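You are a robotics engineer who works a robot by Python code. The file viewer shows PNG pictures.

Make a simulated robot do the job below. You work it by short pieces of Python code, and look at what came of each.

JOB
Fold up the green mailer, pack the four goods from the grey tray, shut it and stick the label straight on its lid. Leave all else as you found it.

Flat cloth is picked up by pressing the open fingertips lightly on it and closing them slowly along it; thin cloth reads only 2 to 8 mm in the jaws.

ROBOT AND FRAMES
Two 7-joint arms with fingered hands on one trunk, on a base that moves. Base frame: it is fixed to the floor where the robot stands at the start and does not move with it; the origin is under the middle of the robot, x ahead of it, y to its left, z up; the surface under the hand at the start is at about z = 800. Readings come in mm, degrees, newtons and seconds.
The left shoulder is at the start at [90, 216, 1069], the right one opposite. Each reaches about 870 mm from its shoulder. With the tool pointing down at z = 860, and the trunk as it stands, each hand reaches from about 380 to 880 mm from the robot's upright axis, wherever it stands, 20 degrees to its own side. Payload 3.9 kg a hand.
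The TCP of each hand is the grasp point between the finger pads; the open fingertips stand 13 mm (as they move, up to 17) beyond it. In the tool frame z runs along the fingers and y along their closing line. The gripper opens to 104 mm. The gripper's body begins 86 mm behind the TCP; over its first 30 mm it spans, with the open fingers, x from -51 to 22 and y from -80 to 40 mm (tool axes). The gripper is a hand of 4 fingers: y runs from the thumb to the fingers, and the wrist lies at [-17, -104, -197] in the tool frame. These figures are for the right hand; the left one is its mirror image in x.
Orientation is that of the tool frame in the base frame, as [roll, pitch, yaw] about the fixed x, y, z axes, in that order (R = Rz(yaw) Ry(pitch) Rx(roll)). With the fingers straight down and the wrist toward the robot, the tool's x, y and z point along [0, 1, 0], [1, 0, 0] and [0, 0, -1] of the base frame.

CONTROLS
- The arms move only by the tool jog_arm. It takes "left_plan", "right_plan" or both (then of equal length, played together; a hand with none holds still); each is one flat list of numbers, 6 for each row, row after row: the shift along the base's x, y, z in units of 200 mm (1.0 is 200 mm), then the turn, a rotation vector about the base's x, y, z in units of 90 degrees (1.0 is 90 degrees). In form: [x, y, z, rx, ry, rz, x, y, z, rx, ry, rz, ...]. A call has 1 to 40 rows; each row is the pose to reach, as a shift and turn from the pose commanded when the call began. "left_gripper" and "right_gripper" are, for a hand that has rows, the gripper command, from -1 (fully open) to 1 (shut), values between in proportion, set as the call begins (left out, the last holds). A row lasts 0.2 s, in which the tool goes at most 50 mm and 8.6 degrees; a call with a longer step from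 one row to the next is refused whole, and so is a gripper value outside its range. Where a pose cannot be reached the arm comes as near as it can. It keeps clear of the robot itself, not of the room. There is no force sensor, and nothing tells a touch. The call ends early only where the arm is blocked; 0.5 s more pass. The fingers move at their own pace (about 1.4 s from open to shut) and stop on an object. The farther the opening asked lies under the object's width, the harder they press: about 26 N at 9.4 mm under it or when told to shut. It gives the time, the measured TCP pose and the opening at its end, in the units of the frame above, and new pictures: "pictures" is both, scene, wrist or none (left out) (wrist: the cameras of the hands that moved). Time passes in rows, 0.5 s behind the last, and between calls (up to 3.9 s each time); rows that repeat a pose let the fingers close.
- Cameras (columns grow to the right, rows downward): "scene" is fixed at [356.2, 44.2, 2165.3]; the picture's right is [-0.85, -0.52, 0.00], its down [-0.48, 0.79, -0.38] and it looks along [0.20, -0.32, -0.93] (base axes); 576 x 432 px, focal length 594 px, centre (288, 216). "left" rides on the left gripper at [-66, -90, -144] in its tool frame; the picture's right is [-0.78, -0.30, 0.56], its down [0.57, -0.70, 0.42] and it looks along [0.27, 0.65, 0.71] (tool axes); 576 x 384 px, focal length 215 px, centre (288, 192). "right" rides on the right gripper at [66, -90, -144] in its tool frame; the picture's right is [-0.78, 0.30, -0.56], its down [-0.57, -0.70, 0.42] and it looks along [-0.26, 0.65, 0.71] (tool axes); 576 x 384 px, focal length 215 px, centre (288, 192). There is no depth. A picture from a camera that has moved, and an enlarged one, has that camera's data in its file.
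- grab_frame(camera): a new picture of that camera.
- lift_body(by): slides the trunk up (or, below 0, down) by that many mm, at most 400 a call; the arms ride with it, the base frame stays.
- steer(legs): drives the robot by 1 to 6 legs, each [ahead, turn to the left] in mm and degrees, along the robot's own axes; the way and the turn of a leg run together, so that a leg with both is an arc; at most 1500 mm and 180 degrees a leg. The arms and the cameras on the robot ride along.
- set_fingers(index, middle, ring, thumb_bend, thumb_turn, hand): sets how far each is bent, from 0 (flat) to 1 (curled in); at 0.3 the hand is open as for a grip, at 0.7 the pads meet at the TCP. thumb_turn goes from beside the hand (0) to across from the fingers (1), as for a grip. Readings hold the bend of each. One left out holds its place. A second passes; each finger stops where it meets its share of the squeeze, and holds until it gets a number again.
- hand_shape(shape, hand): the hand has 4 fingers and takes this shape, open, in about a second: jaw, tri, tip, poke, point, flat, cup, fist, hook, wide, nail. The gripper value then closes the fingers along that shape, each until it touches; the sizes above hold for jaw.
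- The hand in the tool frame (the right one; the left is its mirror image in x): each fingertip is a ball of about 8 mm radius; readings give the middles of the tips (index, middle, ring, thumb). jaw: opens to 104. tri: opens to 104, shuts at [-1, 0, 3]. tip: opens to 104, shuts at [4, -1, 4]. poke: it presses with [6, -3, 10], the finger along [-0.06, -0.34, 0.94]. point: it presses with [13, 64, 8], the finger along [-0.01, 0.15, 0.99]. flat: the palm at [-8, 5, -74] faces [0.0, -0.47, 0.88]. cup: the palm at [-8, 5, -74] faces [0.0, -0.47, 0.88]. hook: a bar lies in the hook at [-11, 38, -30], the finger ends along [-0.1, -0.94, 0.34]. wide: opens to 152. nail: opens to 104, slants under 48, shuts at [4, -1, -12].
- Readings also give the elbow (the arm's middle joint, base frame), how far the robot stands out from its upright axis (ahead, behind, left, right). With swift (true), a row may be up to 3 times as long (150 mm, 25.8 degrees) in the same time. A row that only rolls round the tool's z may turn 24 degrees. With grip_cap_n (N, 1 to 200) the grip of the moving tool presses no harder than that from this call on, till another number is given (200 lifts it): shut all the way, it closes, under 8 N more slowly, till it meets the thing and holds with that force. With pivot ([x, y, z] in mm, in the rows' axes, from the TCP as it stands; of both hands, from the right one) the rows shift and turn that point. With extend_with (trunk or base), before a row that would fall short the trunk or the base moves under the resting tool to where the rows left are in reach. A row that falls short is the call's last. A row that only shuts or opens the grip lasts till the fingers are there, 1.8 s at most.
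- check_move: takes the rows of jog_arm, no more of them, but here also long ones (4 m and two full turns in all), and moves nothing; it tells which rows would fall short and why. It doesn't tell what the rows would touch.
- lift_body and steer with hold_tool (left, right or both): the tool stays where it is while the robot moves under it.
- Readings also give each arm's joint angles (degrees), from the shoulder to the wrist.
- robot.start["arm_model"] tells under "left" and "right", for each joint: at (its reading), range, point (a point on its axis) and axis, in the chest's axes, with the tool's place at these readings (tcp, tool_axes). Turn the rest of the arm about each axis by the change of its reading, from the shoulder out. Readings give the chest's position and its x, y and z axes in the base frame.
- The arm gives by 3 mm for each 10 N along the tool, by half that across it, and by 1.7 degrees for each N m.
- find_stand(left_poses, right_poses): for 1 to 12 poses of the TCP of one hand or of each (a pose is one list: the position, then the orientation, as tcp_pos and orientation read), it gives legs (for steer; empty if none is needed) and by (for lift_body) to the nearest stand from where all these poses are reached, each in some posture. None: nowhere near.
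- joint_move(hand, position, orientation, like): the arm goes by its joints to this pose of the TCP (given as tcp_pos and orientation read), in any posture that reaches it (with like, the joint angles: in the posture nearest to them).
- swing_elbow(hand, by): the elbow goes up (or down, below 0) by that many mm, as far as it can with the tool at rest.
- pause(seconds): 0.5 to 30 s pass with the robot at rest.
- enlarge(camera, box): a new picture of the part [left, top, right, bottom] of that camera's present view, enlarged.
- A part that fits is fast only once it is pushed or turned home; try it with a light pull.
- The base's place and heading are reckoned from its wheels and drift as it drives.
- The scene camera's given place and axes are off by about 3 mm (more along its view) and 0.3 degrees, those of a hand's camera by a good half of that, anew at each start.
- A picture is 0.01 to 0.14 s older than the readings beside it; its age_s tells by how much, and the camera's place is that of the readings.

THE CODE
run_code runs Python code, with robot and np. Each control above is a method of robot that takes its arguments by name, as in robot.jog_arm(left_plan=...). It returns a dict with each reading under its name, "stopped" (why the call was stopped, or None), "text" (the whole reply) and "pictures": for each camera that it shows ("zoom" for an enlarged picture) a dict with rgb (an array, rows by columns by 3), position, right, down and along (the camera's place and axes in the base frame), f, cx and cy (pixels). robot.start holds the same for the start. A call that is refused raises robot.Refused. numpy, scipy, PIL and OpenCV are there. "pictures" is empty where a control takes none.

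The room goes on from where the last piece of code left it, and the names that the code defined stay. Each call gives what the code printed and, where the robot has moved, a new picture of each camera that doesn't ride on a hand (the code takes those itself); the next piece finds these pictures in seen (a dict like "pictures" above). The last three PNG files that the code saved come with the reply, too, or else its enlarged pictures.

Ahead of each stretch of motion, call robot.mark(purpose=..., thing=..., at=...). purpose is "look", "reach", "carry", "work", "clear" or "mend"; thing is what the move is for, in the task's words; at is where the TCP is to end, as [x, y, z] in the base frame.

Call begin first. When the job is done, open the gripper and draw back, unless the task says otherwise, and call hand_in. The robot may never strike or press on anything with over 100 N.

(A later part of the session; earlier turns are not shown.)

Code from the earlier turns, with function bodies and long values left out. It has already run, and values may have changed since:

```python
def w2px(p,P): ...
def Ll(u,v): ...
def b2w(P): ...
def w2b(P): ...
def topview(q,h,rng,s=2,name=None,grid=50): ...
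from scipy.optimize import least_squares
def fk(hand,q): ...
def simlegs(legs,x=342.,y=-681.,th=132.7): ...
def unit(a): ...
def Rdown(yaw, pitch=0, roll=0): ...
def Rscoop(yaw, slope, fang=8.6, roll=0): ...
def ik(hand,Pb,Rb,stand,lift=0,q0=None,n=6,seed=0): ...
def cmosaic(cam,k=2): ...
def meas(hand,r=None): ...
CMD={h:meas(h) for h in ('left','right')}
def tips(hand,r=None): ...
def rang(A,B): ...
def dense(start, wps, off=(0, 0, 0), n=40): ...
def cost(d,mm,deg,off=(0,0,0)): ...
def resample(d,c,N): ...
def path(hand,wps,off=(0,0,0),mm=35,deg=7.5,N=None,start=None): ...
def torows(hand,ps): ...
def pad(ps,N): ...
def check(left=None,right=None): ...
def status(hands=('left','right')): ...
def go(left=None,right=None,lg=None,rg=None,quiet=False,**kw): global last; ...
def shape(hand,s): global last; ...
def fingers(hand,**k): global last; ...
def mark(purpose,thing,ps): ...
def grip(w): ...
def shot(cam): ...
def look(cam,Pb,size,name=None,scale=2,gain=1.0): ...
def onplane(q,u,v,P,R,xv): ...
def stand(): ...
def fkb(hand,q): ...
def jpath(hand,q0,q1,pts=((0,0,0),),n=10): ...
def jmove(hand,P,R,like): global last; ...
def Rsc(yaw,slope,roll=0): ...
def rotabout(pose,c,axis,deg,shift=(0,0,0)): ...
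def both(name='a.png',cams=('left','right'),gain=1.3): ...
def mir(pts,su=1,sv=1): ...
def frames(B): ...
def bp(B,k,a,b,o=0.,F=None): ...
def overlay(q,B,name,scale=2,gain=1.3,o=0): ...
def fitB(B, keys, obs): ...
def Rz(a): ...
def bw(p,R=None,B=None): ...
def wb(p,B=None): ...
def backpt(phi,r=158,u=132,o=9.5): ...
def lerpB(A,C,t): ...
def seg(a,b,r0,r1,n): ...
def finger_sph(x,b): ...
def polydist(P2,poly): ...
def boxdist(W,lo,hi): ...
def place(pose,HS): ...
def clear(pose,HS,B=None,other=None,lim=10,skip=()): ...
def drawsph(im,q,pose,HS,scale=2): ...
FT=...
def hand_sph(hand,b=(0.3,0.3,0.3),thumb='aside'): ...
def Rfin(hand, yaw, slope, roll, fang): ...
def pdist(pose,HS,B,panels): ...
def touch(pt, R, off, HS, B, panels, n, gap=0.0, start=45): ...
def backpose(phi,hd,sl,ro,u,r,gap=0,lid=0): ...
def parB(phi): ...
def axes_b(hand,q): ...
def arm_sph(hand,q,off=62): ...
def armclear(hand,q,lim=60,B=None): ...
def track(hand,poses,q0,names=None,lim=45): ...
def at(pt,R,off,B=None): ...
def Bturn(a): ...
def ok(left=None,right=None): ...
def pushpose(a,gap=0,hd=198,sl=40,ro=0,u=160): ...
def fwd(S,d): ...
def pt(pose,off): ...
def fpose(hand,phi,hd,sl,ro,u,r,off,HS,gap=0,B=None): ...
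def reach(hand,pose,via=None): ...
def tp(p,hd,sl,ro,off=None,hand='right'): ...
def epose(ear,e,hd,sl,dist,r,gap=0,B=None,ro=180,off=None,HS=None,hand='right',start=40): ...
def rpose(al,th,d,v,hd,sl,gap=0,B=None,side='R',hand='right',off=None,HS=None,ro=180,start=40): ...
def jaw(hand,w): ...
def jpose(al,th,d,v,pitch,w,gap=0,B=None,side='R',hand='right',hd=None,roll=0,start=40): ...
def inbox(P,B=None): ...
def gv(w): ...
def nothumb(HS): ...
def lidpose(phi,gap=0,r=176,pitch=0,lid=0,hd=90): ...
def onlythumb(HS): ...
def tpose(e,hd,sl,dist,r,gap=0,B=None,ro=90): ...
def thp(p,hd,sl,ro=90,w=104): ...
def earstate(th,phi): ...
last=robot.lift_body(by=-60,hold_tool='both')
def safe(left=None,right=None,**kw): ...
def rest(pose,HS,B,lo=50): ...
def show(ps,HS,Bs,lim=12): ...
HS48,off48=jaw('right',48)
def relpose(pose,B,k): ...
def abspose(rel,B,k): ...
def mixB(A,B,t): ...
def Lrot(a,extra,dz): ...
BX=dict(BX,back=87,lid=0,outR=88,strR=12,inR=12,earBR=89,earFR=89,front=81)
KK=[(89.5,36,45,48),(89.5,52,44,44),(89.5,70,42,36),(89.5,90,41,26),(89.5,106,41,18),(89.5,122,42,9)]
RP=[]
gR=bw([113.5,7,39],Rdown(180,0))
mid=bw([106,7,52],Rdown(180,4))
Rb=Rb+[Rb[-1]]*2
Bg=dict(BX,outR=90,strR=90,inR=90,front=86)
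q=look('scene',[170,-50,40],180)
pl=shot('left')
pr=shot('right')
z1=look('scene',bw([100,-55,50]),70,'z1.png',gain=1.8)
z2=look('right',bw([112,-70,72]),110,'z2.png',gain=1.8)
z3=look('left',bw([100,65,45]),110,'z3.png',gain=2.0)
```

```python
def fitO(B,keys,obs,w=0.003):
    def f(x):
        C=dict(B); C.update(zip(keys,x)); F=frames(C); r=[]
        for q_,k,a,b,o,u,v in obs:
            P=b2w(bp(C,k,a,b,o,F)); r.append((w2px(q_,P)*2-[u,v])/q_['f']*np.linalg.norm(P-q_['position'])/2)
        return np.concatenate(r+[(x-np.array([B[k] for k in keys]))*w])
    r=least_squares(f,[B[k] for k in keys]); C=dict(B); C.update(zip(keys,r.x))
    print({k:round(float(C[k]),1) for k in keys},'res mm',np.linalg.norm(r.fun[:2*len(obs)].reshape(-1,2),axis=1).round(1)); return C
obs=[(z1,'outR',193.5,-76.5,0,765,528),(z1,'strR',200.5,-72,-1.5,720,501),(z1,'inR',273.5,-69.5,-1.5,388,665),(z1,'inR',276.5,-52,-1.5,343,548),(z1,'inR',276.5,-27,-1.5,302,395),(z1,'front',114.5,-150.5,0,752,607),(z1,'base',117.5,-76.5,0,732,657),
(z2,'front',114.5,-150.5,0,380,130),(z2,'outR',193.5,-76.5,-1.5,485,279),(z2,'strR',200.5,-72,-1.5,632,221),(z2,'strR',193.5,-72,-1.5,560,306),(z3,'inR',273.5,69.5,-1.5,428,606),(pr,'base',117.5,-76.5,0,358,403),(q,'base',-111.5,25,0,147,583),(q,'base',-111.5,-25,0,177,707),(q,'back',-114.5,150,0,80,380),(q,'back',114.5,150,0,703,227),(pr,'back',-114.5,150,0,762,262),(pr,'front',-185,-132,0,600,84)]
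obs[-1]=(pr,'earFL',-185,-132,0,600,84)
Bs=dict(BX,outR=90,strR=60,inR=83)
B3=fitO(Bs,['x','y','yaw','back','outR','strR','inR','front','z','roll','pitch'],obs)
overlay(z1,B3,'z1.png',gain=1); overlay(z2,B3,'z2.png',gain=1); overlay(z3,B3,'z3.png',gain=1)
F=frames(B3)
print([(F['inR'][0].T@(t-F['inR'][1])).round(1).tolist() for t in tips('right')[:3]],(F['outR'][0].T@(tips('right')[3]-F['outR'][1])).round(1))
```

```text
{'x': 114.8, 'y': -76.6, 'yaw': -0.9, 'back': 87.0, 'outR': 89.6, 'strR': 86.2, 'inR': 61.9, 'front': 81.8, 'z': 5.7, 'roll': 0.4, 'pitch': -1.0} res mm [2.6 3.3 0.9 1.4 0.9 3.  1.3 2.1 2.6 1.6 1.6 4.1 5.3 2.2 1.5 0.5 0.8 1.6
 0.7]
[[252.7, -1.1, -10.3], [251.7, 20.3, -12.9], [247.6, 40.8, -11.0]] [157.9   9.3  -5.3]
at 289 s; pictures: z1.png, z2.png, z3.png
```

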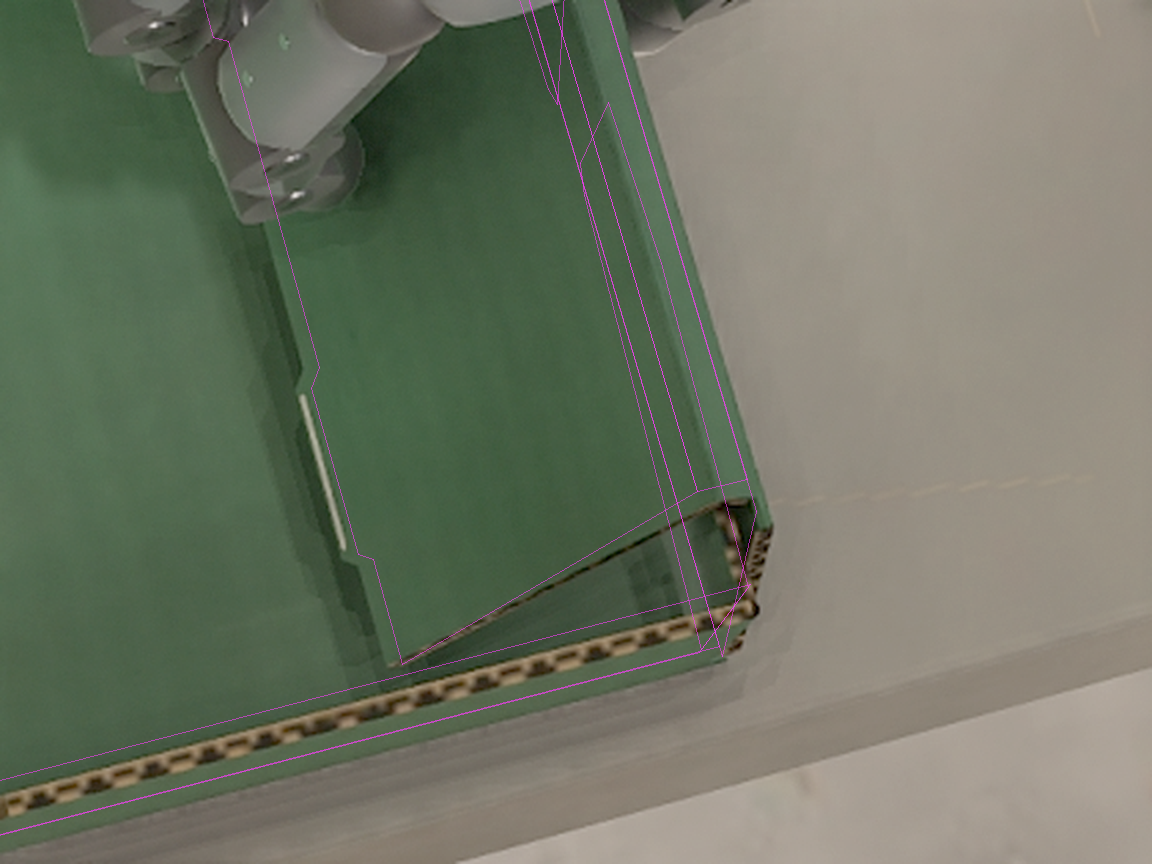

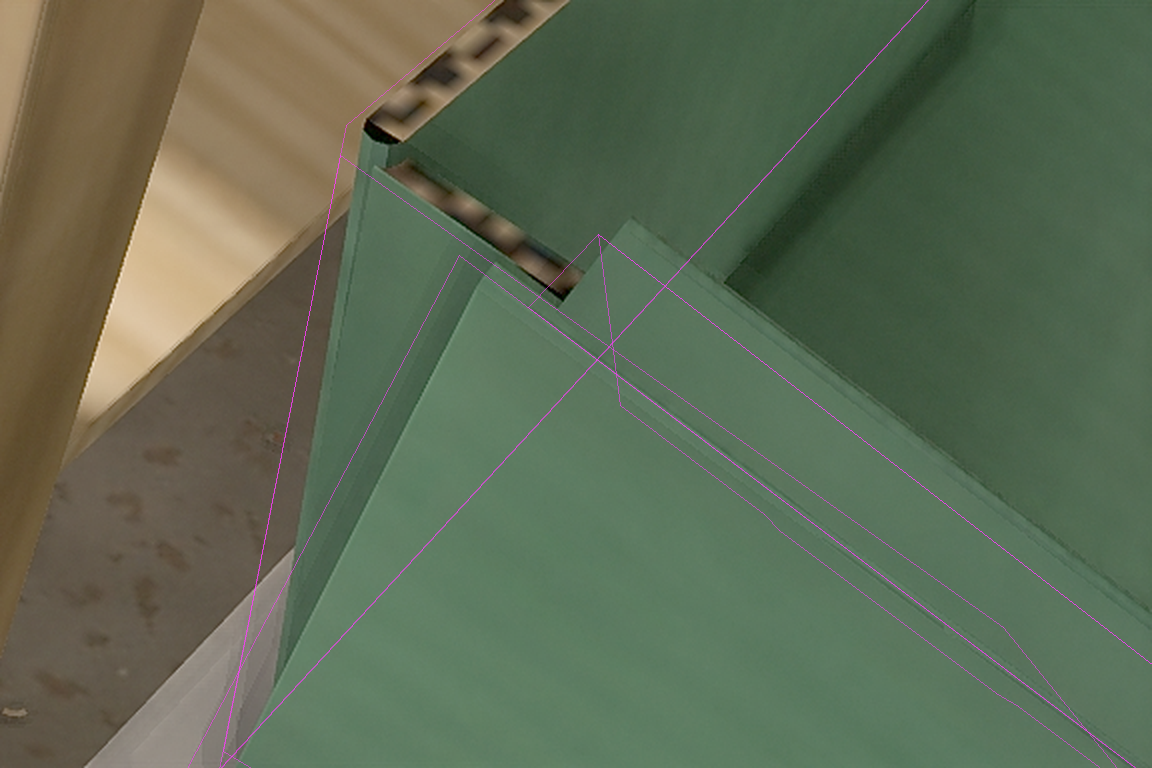

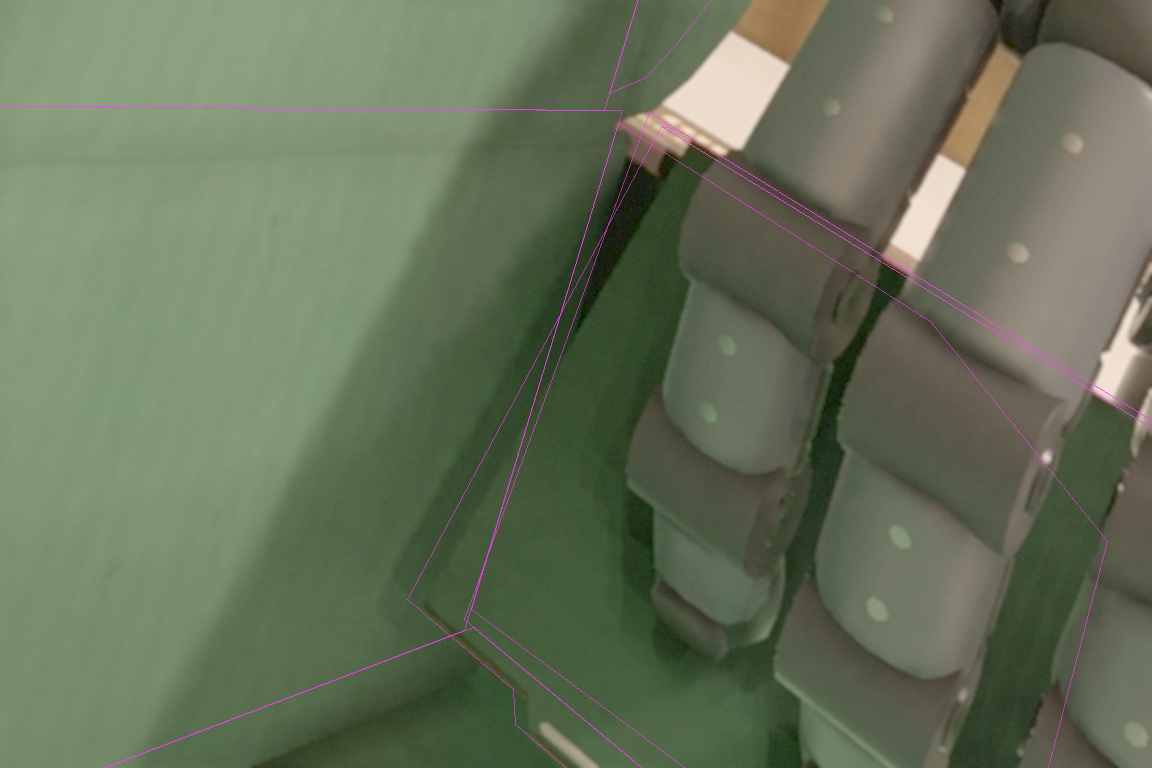

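```python
BX=dict(BX,x=115.5,y=-76,yaw=-0.7,outR=90,strR=70,inR=75)
p=bw([111,7,47.5],Rdown(180,0))
mark('mend','right inner wall of the mailer',[p])
safe(right=[p])
fingers('right',index=0.41,middle=0.41,ring=0.43); status()
z1=look('scene',bw([100,-55,50]),70,'z1.png',gain=1.8)
z2=look('right',bw([112,-70,72]),110,'z2.png',gain=1.8)
z3=look('left',bw([100,65,45]),110,'z3.png',gain=2.0)
```

```text
["right joints allow a turn about the tool's z of: [20.0, -360.0]"]
right tcp [225.9 -69.4  46.9] err [-0.7  1.  -0.6] rot 0.7 w 38.7 q [  89.   51. -121.  107.  -56.    8.  134.] elb [588. -80. 467.]
   tips [[190.1, -78.6, 43.0], [189.9, -57.7, 42.9], [193.6, -36.8, 47.1], [239.0, -69.8, 45.6]] tool [[9.6, 35.7, 3.9], [-11.3, 36.1, 4.3], [-32.3, 32.6, 0.3], [0.3, -13.1, 1.3]] bend [0.48, 0.48, 0.51, 0.65, 1.0]
left tcp [ -6.9   3.7 142. ] err [ 0.  -0.5  2.8] rot 0.1 w 0.0 q [  5.  27.  11.  78. 132. -80. -36.] elb [ -86. -393.  172.]
   tips [[-2.4, 17.7, 163.1], [-1.7, 16.2, 136.7], [-9.8, 28.4, 123.9], [-4.3, 4.1, 143.7]] tool [[-9.2, 23.8, 3.2], [11.2, 7.2, 5.8], [29.3, 9.4, -1.0], [-1.3, 1.4, 2.5]] bend [0.57, 0.69, 0.7, 0.7, 1.0]
right tcp [226.3 -71.5  44.9] err [-0.3 -1.1 -2.6] rot 0.8 w 45.7 q [  89.   50. -122.  106.  -56.    9.  134.] elb [586. -81. 468.]
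   tips [[180.6, -82.5, 40.5], [180.5, -60.6, 40.7], [190.5, -38.4, 44.9], [240.5, -72.0, 41.5]] tool [[11.2, 45.7, 3.9], [-10.7, 45.9, 3.8], [-33.0, 35.9, -0.3], [0.5, -14.2, 3.5]] bend [0.41, 0.41, 0.49, 0.66, 1.0]
at 291 s; pictures: scene, z1.png, z2.png, z3.png
```

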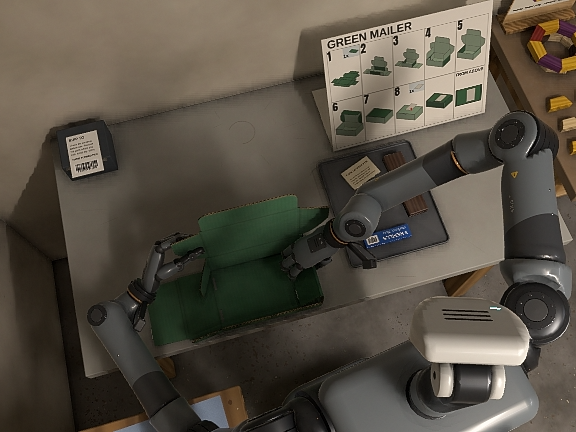

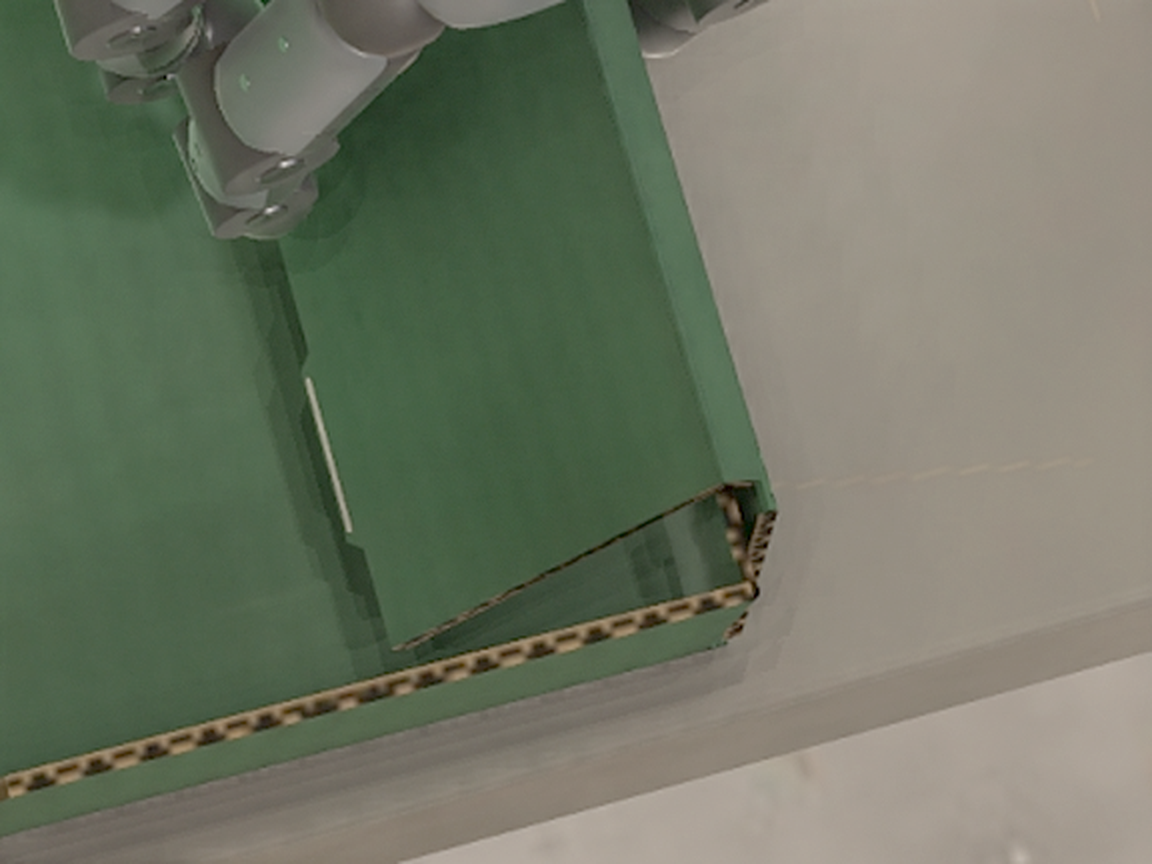

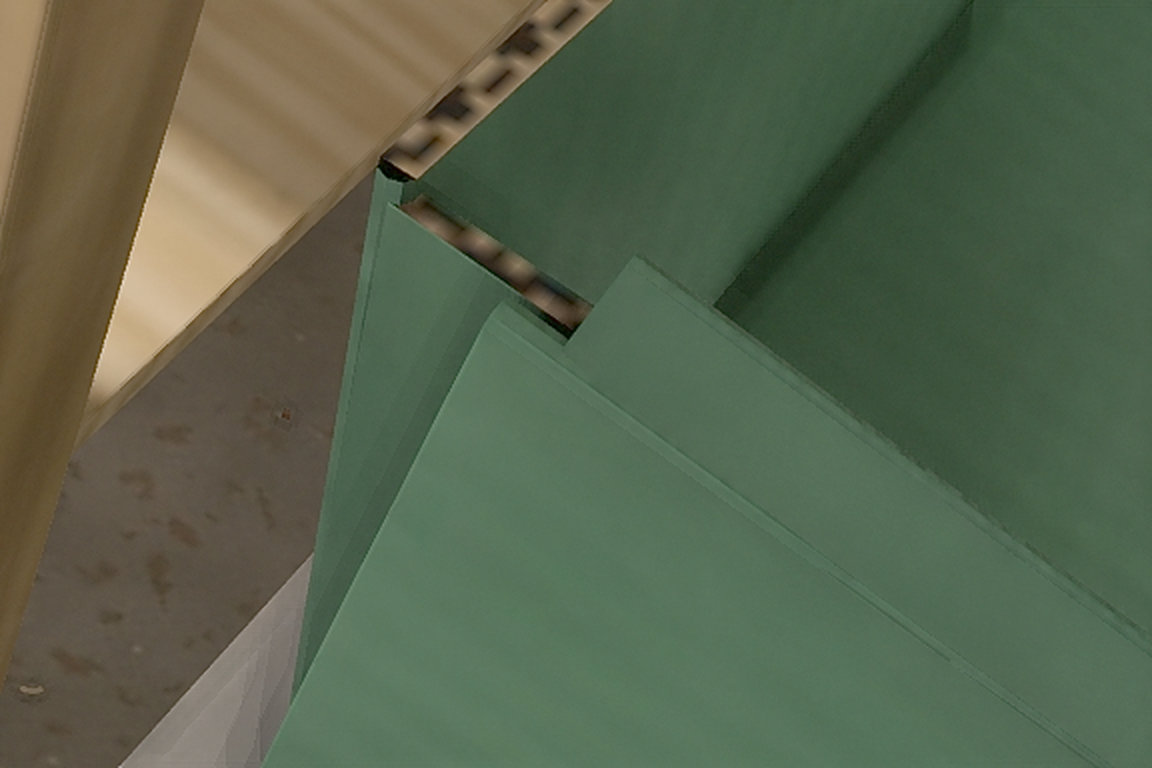

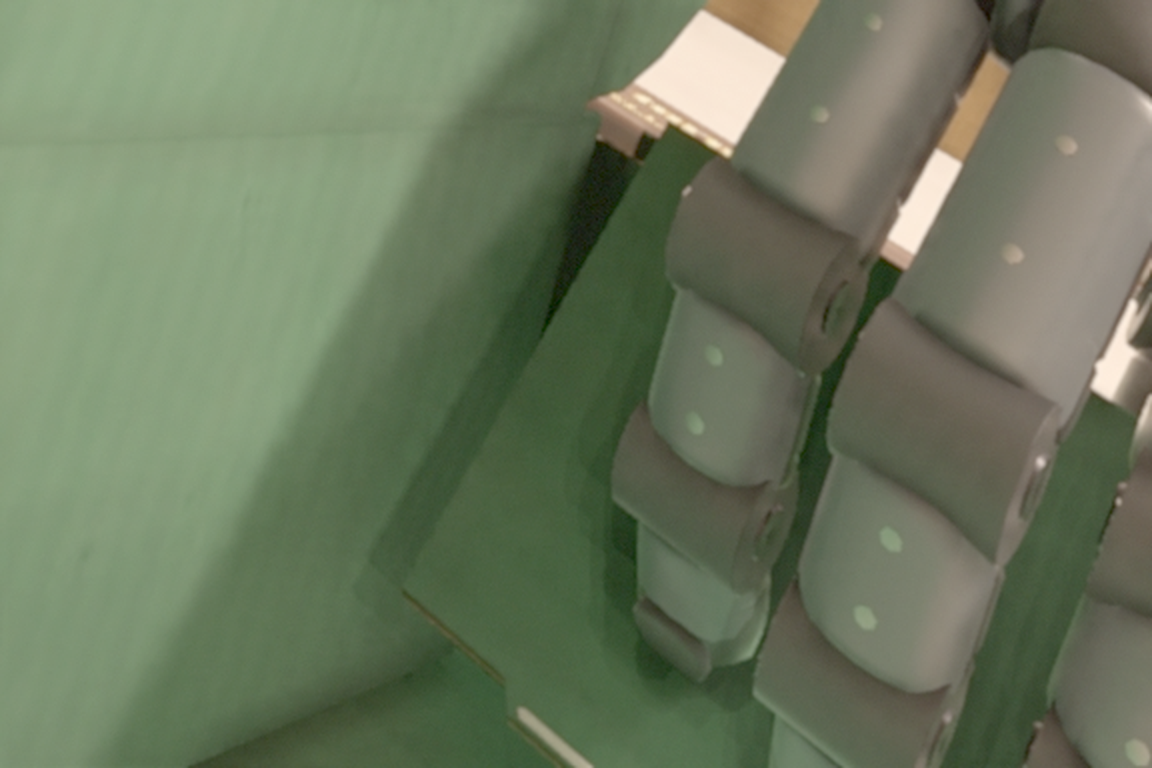

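```python
r=robot.grab_frame(camera='left'); print(r['text'][:1200])
z1=look('scene',bw([100,-55,50]),70,'z1.png',gain=1.8)
z3=look('left',bw([100,40,40]),150,'z3.png',gain=2.0)
```

```text
taken
at 291 s; pictures: z1.png, z3.png
```

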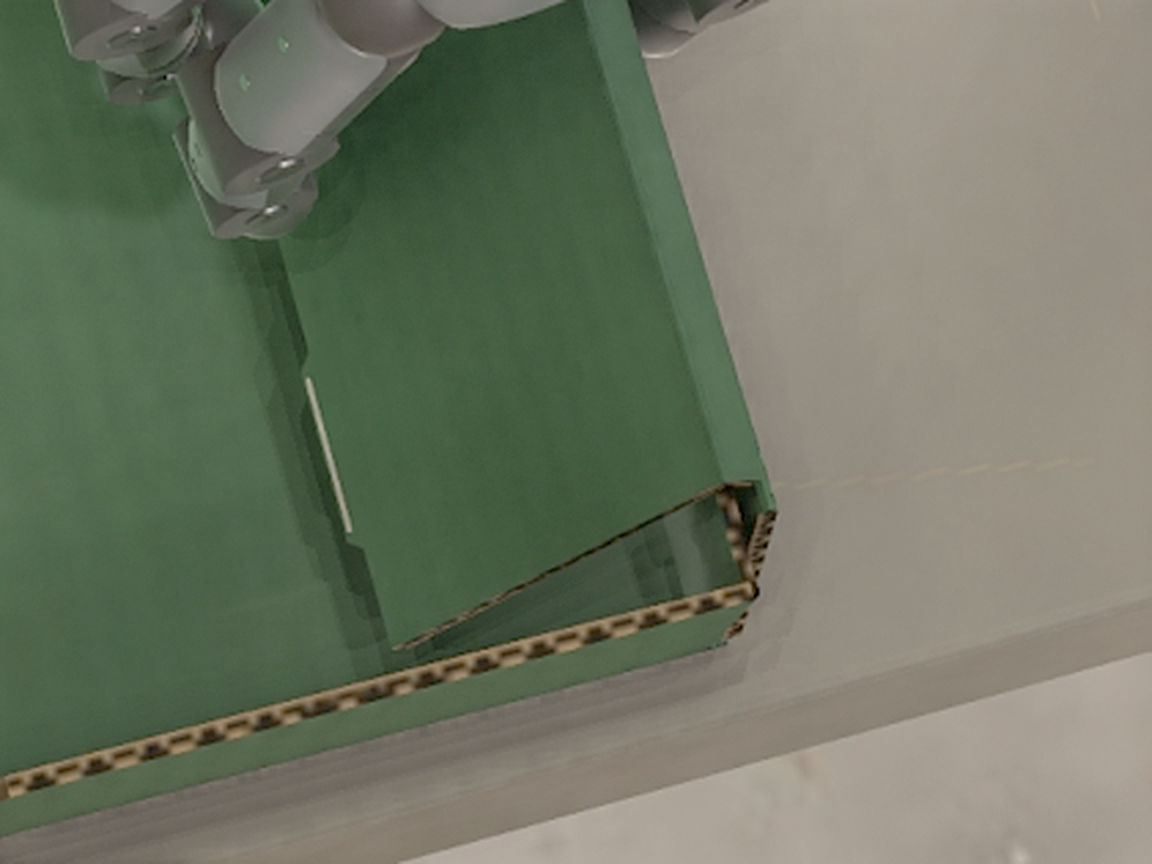

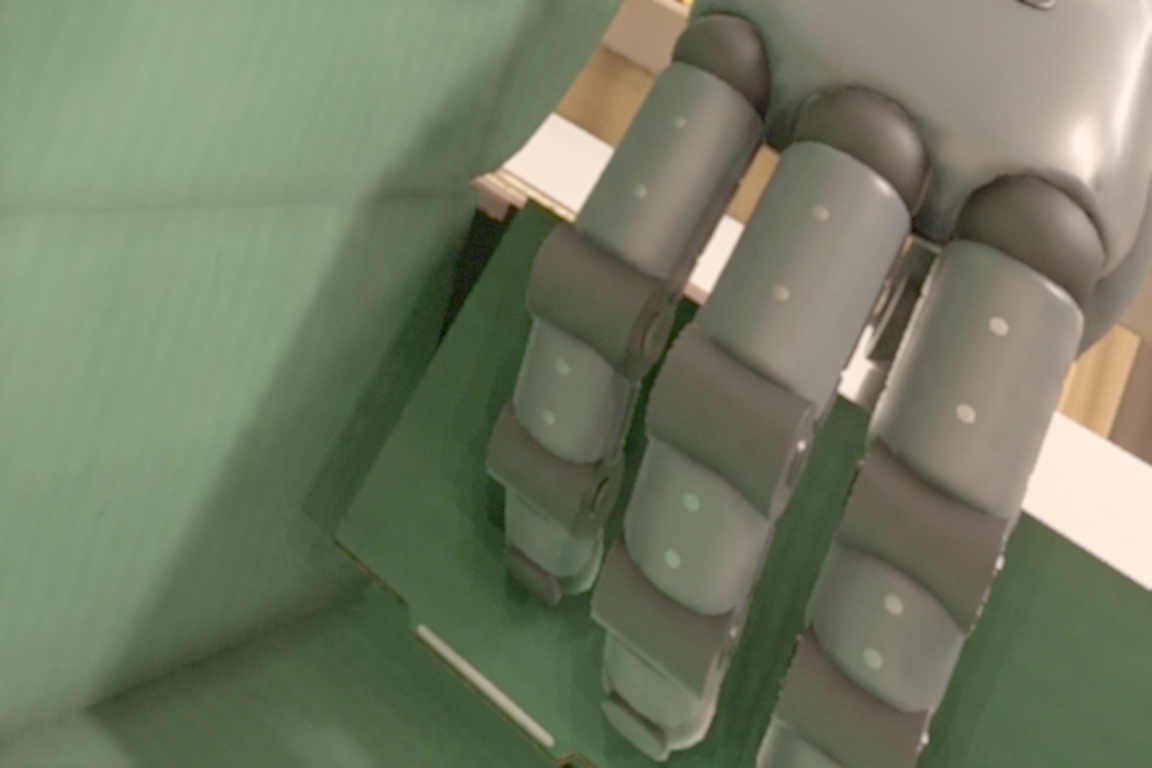

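```python
p=(CMD['right'][0]+[-3.5,0.5,2.0],CMD['right'][1])
mark('work','right outer wall of the mailer',[p])
safe(right=[p])
z1=look('scene',bw([100,-55,50]),70,'z1.png',gain=1.8)
z2=look('right',bw([112,-70,72]),110,'z2.png',gain=1.8)
z3=look('left',bw([100,65,45]),110,'z3.png',gain=2.0)
```

```text
["right joints allow a turn about the tool's z of: [20.0, -360.0]"]
right tcp [223.7 -71.6  45.1] err [ 0.7 -1.8 -4.4] rot 0.7 w 47.1 q [  90.   50. -122.  106.  -56.    9.  134.] elb [584. -78. 464.]
   tips [[178.3, -82.7, 40.9], [177.9, -60.7, 40.9], [180.9, -39.0, 45.3], [240.3, -71.0, 41.6]] tool [[11.3, 45.4, 3.8], [-10.7, 45.9, 3.8], [-32.4, 43.0, -0.5], [-0.7, -16.5, 3.6]] bend [0.41, 0.41, 0.43, 0.65, 1.0]
at 292 s; pictures: scene, z1.png, z2.png, z3.png
```

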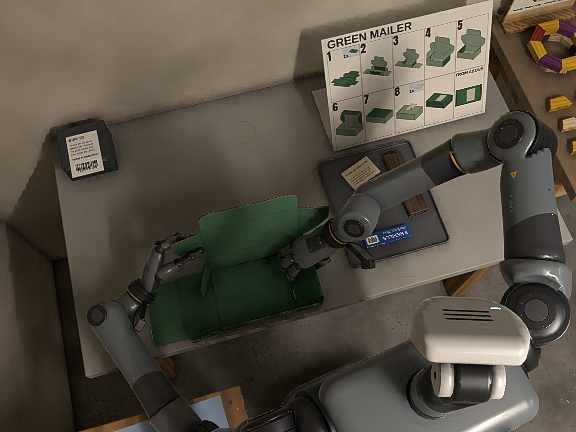

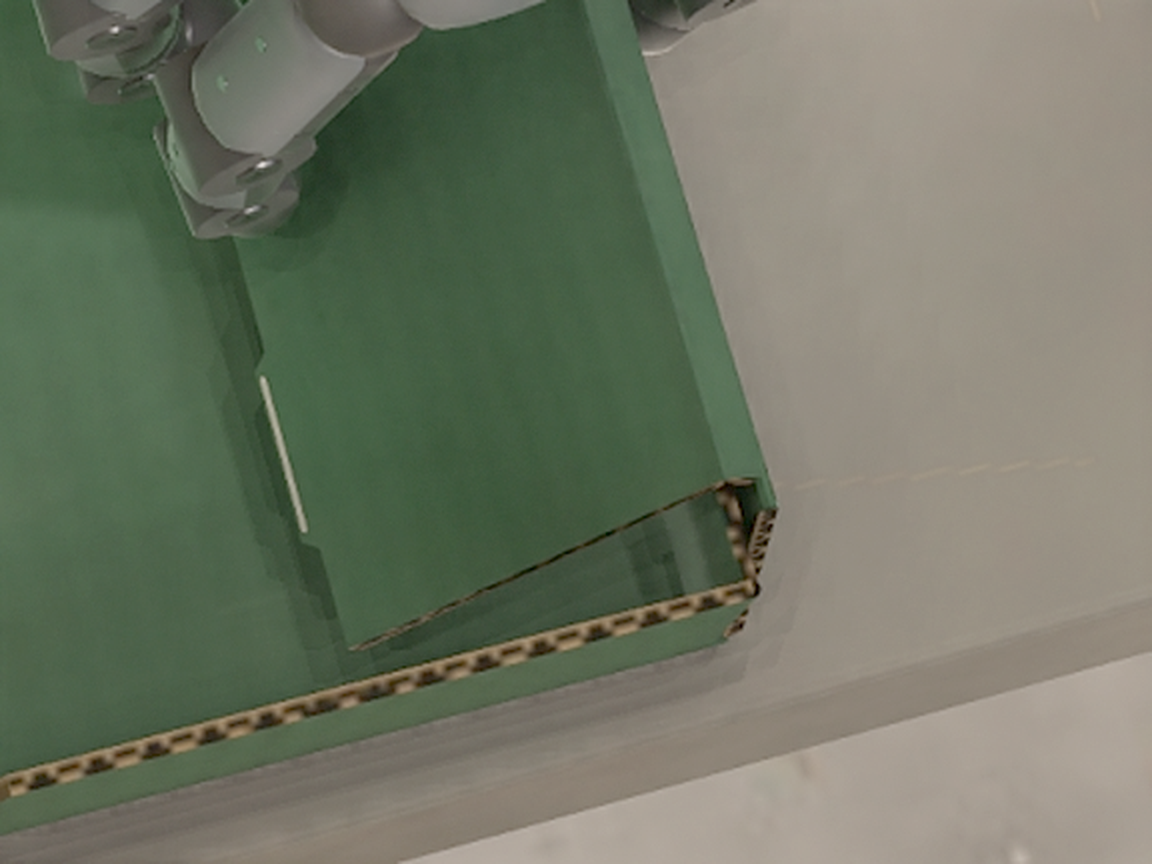

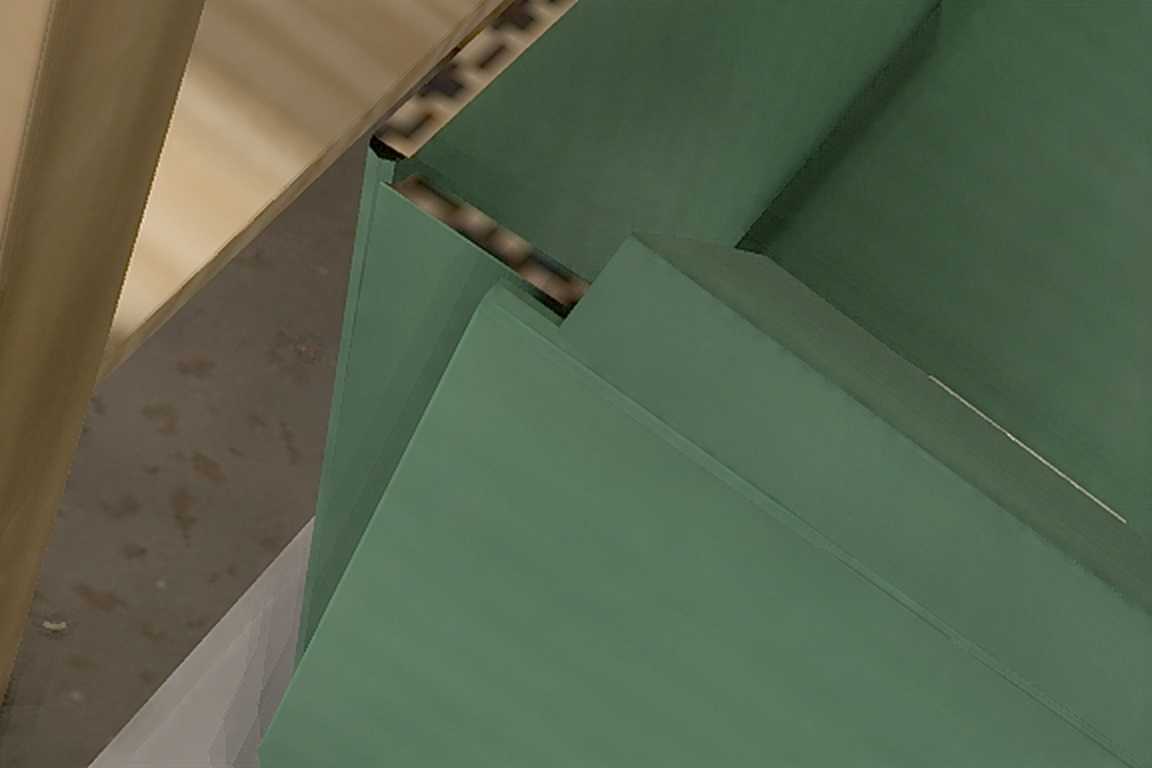

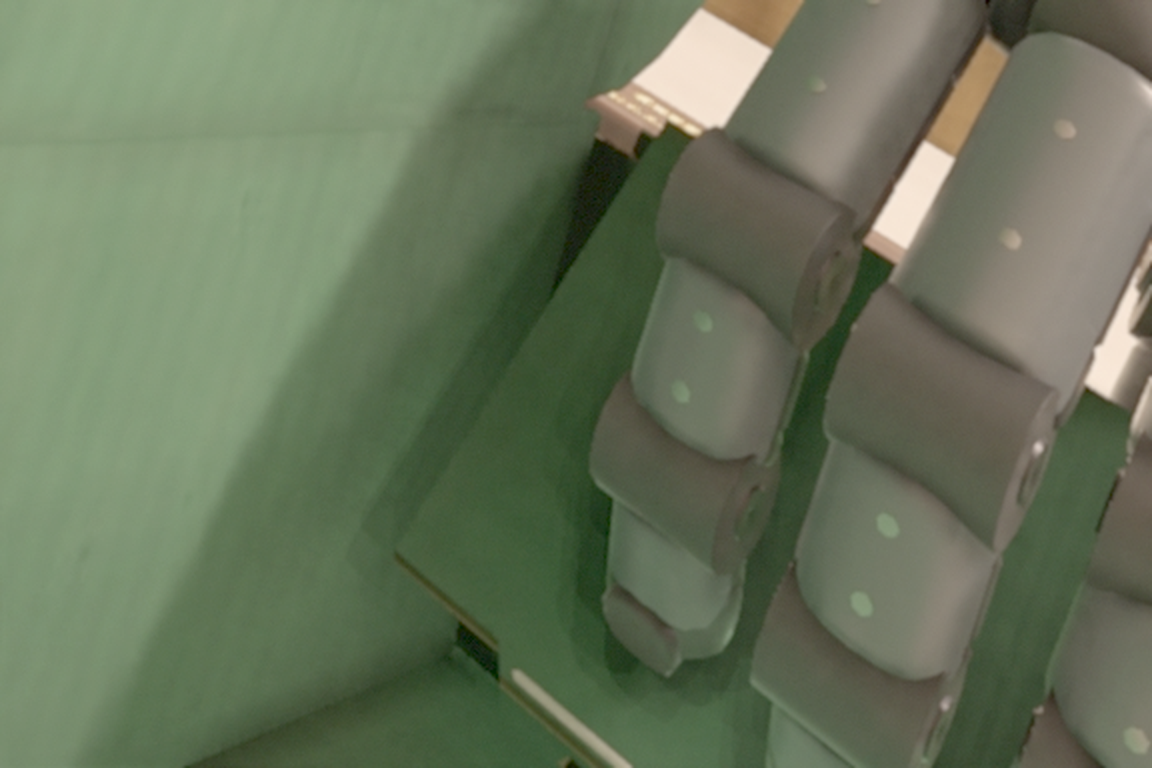

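```python
def fitL(B,keys,obs,w=0.002):
    pics=[]; 
    for o in obs:
        if not any(o[0] is p for p in pics): pics.append(o[0])
    idx=[[o[0] is p for p in pics].index(True) for o in obs]
    def f(x):
        C=dict(B); C.update(zip(keys,x)); F=frames(C); r=[]; offs=x[len(keys):].reshape(-1,2)
        for (q_,k,a,b,o,u,v),i in zip(obs,idx):
            P=b2w(bp(C,k,a,b,o,F)); r.append((w2px(q_,P)*2-[u,v])/q_['f']*np.linalg.norm(P-q_['position'])/2-offs[i])
        return np.concatenate(r+[(x[:len(keys)]-np.array([B[k] for k in keys]))*w,x[len(keys):]*0.1])
    r=least_squares(f,[B[k] for k in keys]+[0]*2*len(pics)); C=dict(B); C.update(zip(keys,r.x))
    print({k:round(float(C[k]),1) for k in keys},'off',r.x[len(keys):].round(1),'res mm',np.linalg.norm(r.fun[:2*len(obs)].reshape(-1,2),axis=1).round(1)); return C
for s in (30,45,60,75,90):
    C=dict(BX,strR=s,inR=140-s); out=[]
    for z in (z1,z2):
        a=w2px(z,b2w(bp(C,'strR',193.5,-72,-1.5)))*2; b=w2px(z,b2w(bp(C,'strR',200.5,-72,-1.5)))*2; c=w2px(z,b2w(bp(C,'outR',193.5,-76.5,-1.5)))*2; e=w2px(z,b2w(bp(C,'inR',200.5,-72,-1.5)))*2
        out.append(((b-a).round(),(b-c).round(),(e-c).round()))
    print(s,out)
zz=look('right',bw([114,-76,77]),40,'z2.png',gain=1.8)
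zz=look('scene',bw([114,-72,77]),22,'z1.png',gain=1.8)
```

```text
30 [(array([-23.,  -5.]), array([-33., -37.]), array([-50., -33.])), (array([ 65., -93.]), array([139., -54.]), array([163., -81.]))]
45 [(array([-33.,   0.]), array([-45., -33.]), array([-61., -28.])), (array([ 72., -98.]), array([151., -64.]), array([171., -86.]))]
60 [(array([-42.,   5.]), array([-56., -28.]), array([-70., -23.])), (array([ 75., -96.]), array([157., -67.]), array([173., -84.]))]
75 [(array([-47.,   9.]), array([-64., -23.]), array([-75., -19.])), (array([ 72., -87.]), array([159., -64.]), array([170., -75.]))]
90 [(array([-50.,  13.]), array([-69., -18.]), array([-78., -15.])), (array([ 64., -73.]), array([155., -54.]), array([162., -61.]))]
at 292 s; pictures: z2.png, z1.png
```

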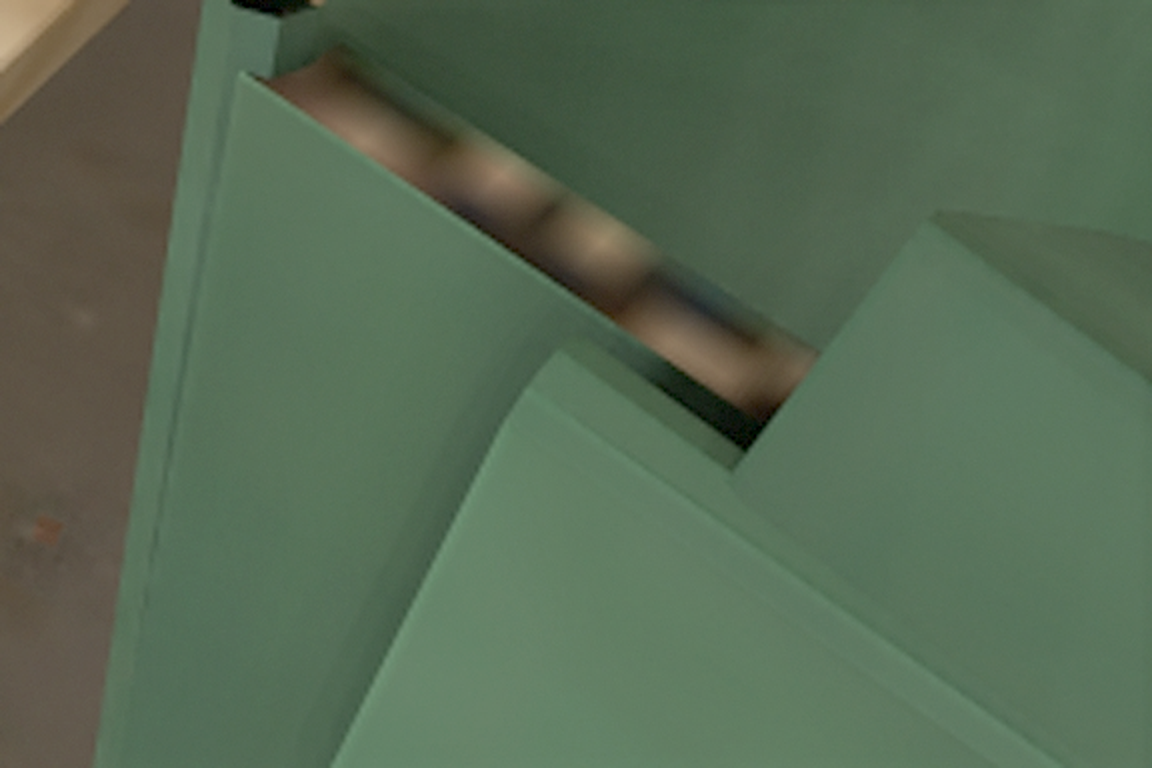

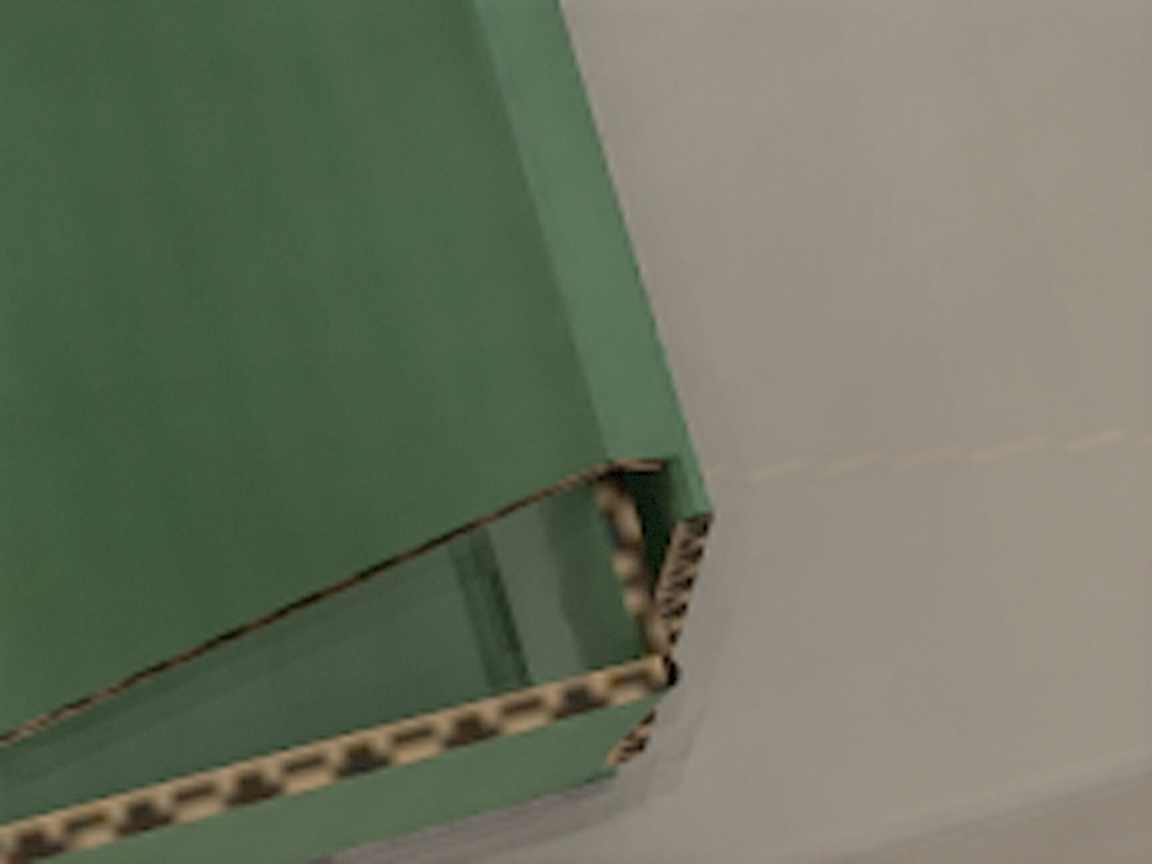

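```python
p=(CMD['right'][0]+[2.5,0,-2.5],CMD['right'][1])
mark('reach','right side wall of the mailer, to hold it',[p])
safe(right=[p],grip_cap_n=14,quiet=True)
fingers('right',index=0.7,middle=0.7,ring=0.7); status(('right',))
mark('clear','left dust flap of the mailer',CMD['left'][0])
fingers('left',index=0.05,middle=0.05,ring=0.05,thumb_bend=0.05); status()
Bg=dict(BX,back=81,lid=-3,strR=48,inR=97)
q=look('scene',[120,-10,60],270); overlay(q,Bg,'os.png')
pr=shot('right'); overlay(pr,Bg,'or.png')
```

```text
["right joints allow a turn about the tool's z of: [20.0, -360.0]"]
right tcp [224.3 -71.2  44.2] err [-1.3 -1.4 -2.8] rot 0.8 w 37.0 q [  90.   50. -122.  106.  -56.    9.  134.] elb [589. -80. 464.]
   tips [[188.8, -80.9, 39.7], [187.7, -60.1, 36.5], [191.9, -39.5, 41.0], [239.8, -71.1, 41.0]] tool [[9.8, 35.5, 4.1], [-11.0, 36.7, 7.4], [-31.6, 32.5, 3.0], [-0.2, -15.4, 3.4]] bend [0.48, 0.46, 0.5, 0.66, 1.0]
left tcp [ -6.5   3.6 140. ] err [ 0.4 -0.6  0.8] rot 0.3 w 107.0 q [  5.  27.  11.  78. 132. -80. -36.] elb [ -86. -393.  172.]
   tips [[-5.1, 51.0, 190.6], [5.9, 49.8, 159.0], [-5.6, 65.6, 141.8], [-8.4, -27.4, 97.6]] tool [[-13.5, 68.0, -1.3], [10.5, 48.9, 12.1], [34.5, 51.6, 2.4], [16.5, -49.9, 0.7]] bend [0.25, 0.35, 0.35, 0.35, 1.0]
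right tcp [224.2 -71.2  44. ] err [-1.3 -1.3 -3. ] rot 0.8 w 36.9 q [  90.   50. -122.  106.  -56.    9.  134.] elb [589. -80. 464.]
   tips [[188.8, -81.6, 38.4], [189.4, -60.7, 35.1], [191.9, -39.5, 40.8], [239.7, -71.0, 40.8]] tool [[10.6, 35.5, 5.2], [-10.3, 35.0, 8.6], [-31.6, 32.5, 3.0], [-0.2, -15.4, 3.4]] bend [0.48, 0.46, 0.5, 0.66, 1.0]
at 295 s; pictures: scene, os.png, or.png
```

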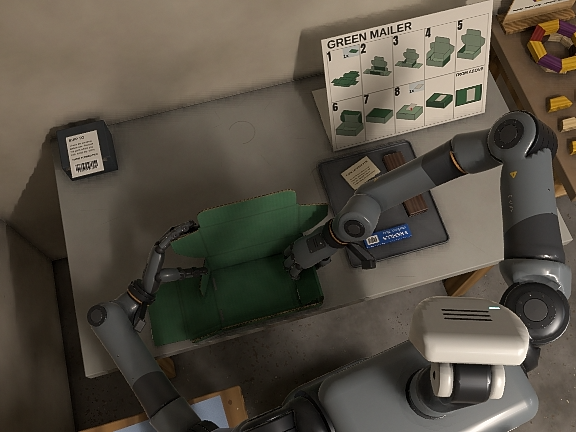

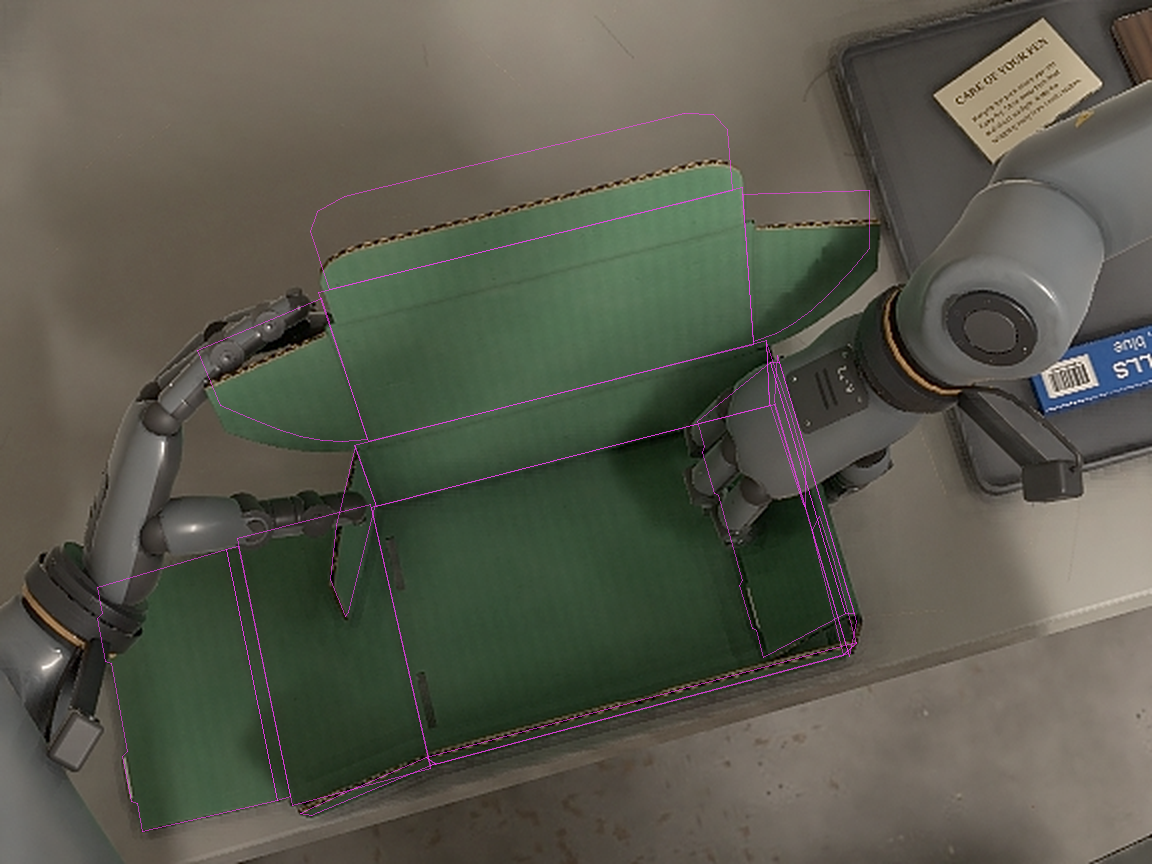

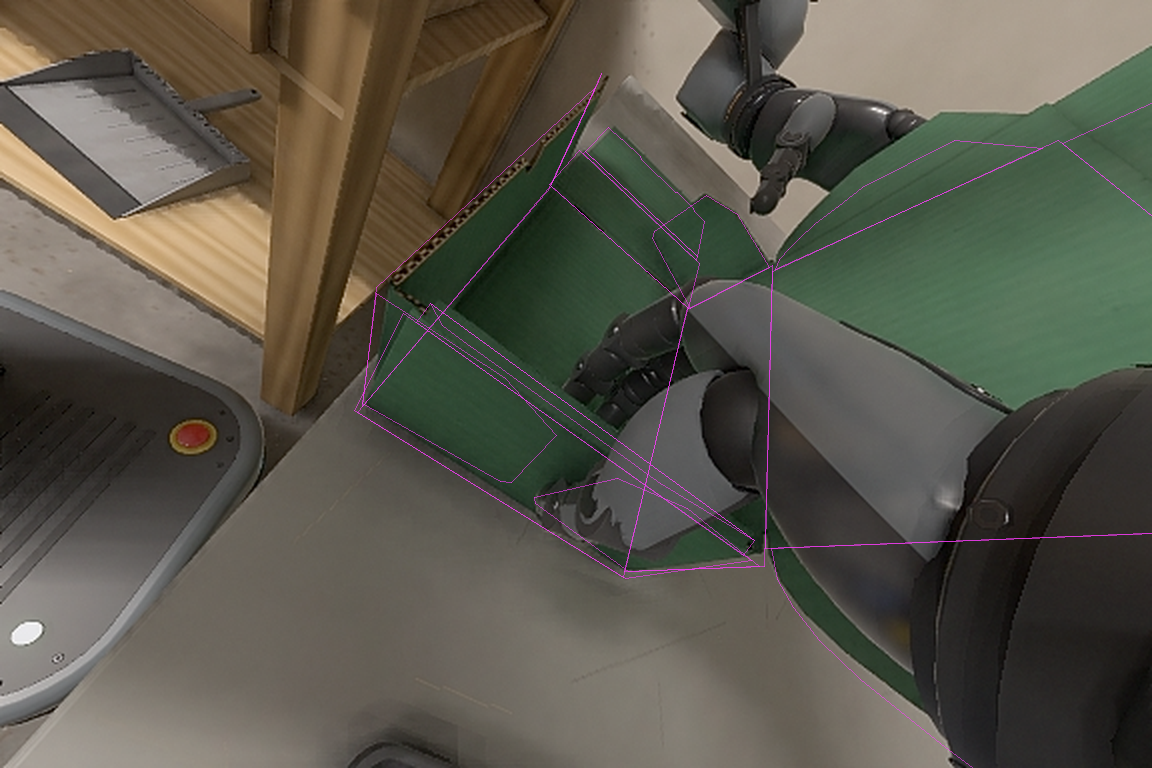

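```python
q=look('scene',[60,-10,60],230,'s.png')
Bn=dict(BX,y=BX['y']+60,back=83,lid=0,strR=48,inR=97)
P3=bw([-200,-5,62],Rfin('left',-8,11,90,0),Bn)
P5=bw([-105,12,57],Rfin('left',-9,11,90,0),Bn)
for lf in (176,236):
    LF=lf; print(lf); track('left',[CMD['left'],P3,P5],[5,27,11,78,132,-80,-36],lim=70)
LF=176
print(FT)
```

```text
176
0 0.0 [  6.  19.  19.  80. 123. -85. -32.] elb [ -56. -384.  157.] wr [-207.  -75.   80.] {'upper/table2': 35, 'elbow/table2': 18, 'fore/table2': 51}
1 0.0 [  9.  36.   9.  67. 116. -86. -11.] elb [-127. -379.  200.] wr [-294.  -92.   83.] {'elbow/table2': 51}
2 0.0 [  5.  29.   4.  81. 110. -77.  -6.] elb [ -93. -394.  174.] wr [-200.  -73.   78.] {'upper/table2': 52, 'elbow/table2': 31, 'fore/table2': 64}
236
0 0.0 [ 10.  19.  18.  64. 122. -90. -42.] elb [ -58. -361.  223.] wr [-207.  -75.   80.] {'elbow/table2': 63}
1 0.0 [ 17.  33.   8.  47. 112. -90. -24.] elb [-116. -337.  263.] wr [-294.  -92.   83.] {}
2 0.0 [ 10.  26.   3.  65. 109. -79. -17.] elb [ -81. -366.  232.] wr [-200.  -73.   78.] {}
{'index': {0.0: [(31, -74), (62, -48), (81, -32), (94, -22)], 0.3: [(31, -74), (45, -36), (54, -12), (59, 3)], 0.55: [(31, -74), (36, -34), (33, -11), (27.5, 3.5)], 0.7: [(31, -74), (24, -35), (14, -12), (8, 4)], 1.0: [(31, -74), (7, -38), (-16, -41), (-7, -56)], 0.12: [(31, -74), (56, -43), (71, -24), (82, -11)]}, 'middle': {0.0: [(33, -72), (70, -45), (90, -29), (103, -19)], 0.3: [(33, -72), (61, -38), (65, -12), (60, 4)], 0.55: [(33, -72), (48, -29), (40, -8), (28, 3)], 0.7: [(33, -72), (36, -26), (21, -6), (8, 4)], 1.0: [(33, -72), (6, -29), (-20, -37), (-7, -56)], 0.12: [(33, -72), (66, -42), (80, -21), (89, -6)]}, 'ring': {0.0: [(31, -74), (64, -49), (84, -33), (97, -23)], 0.3: [(31, -74), (54, -39), (60, -15), (59.5, 0.4)], 0.55: [(31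, -74), (42, -33), (37, -11), (28, 1)], 0.7: [(31, -74), (30, -31), (19, -10), (8, 0)], 1.0: [(31, -74), (6, -34), (-20, -42), (-9, -61)], 0.12: [(31, -74), (60, -44), (73, -24), (83, -10.5)]}}
at 295 s; pictures: s.png
```

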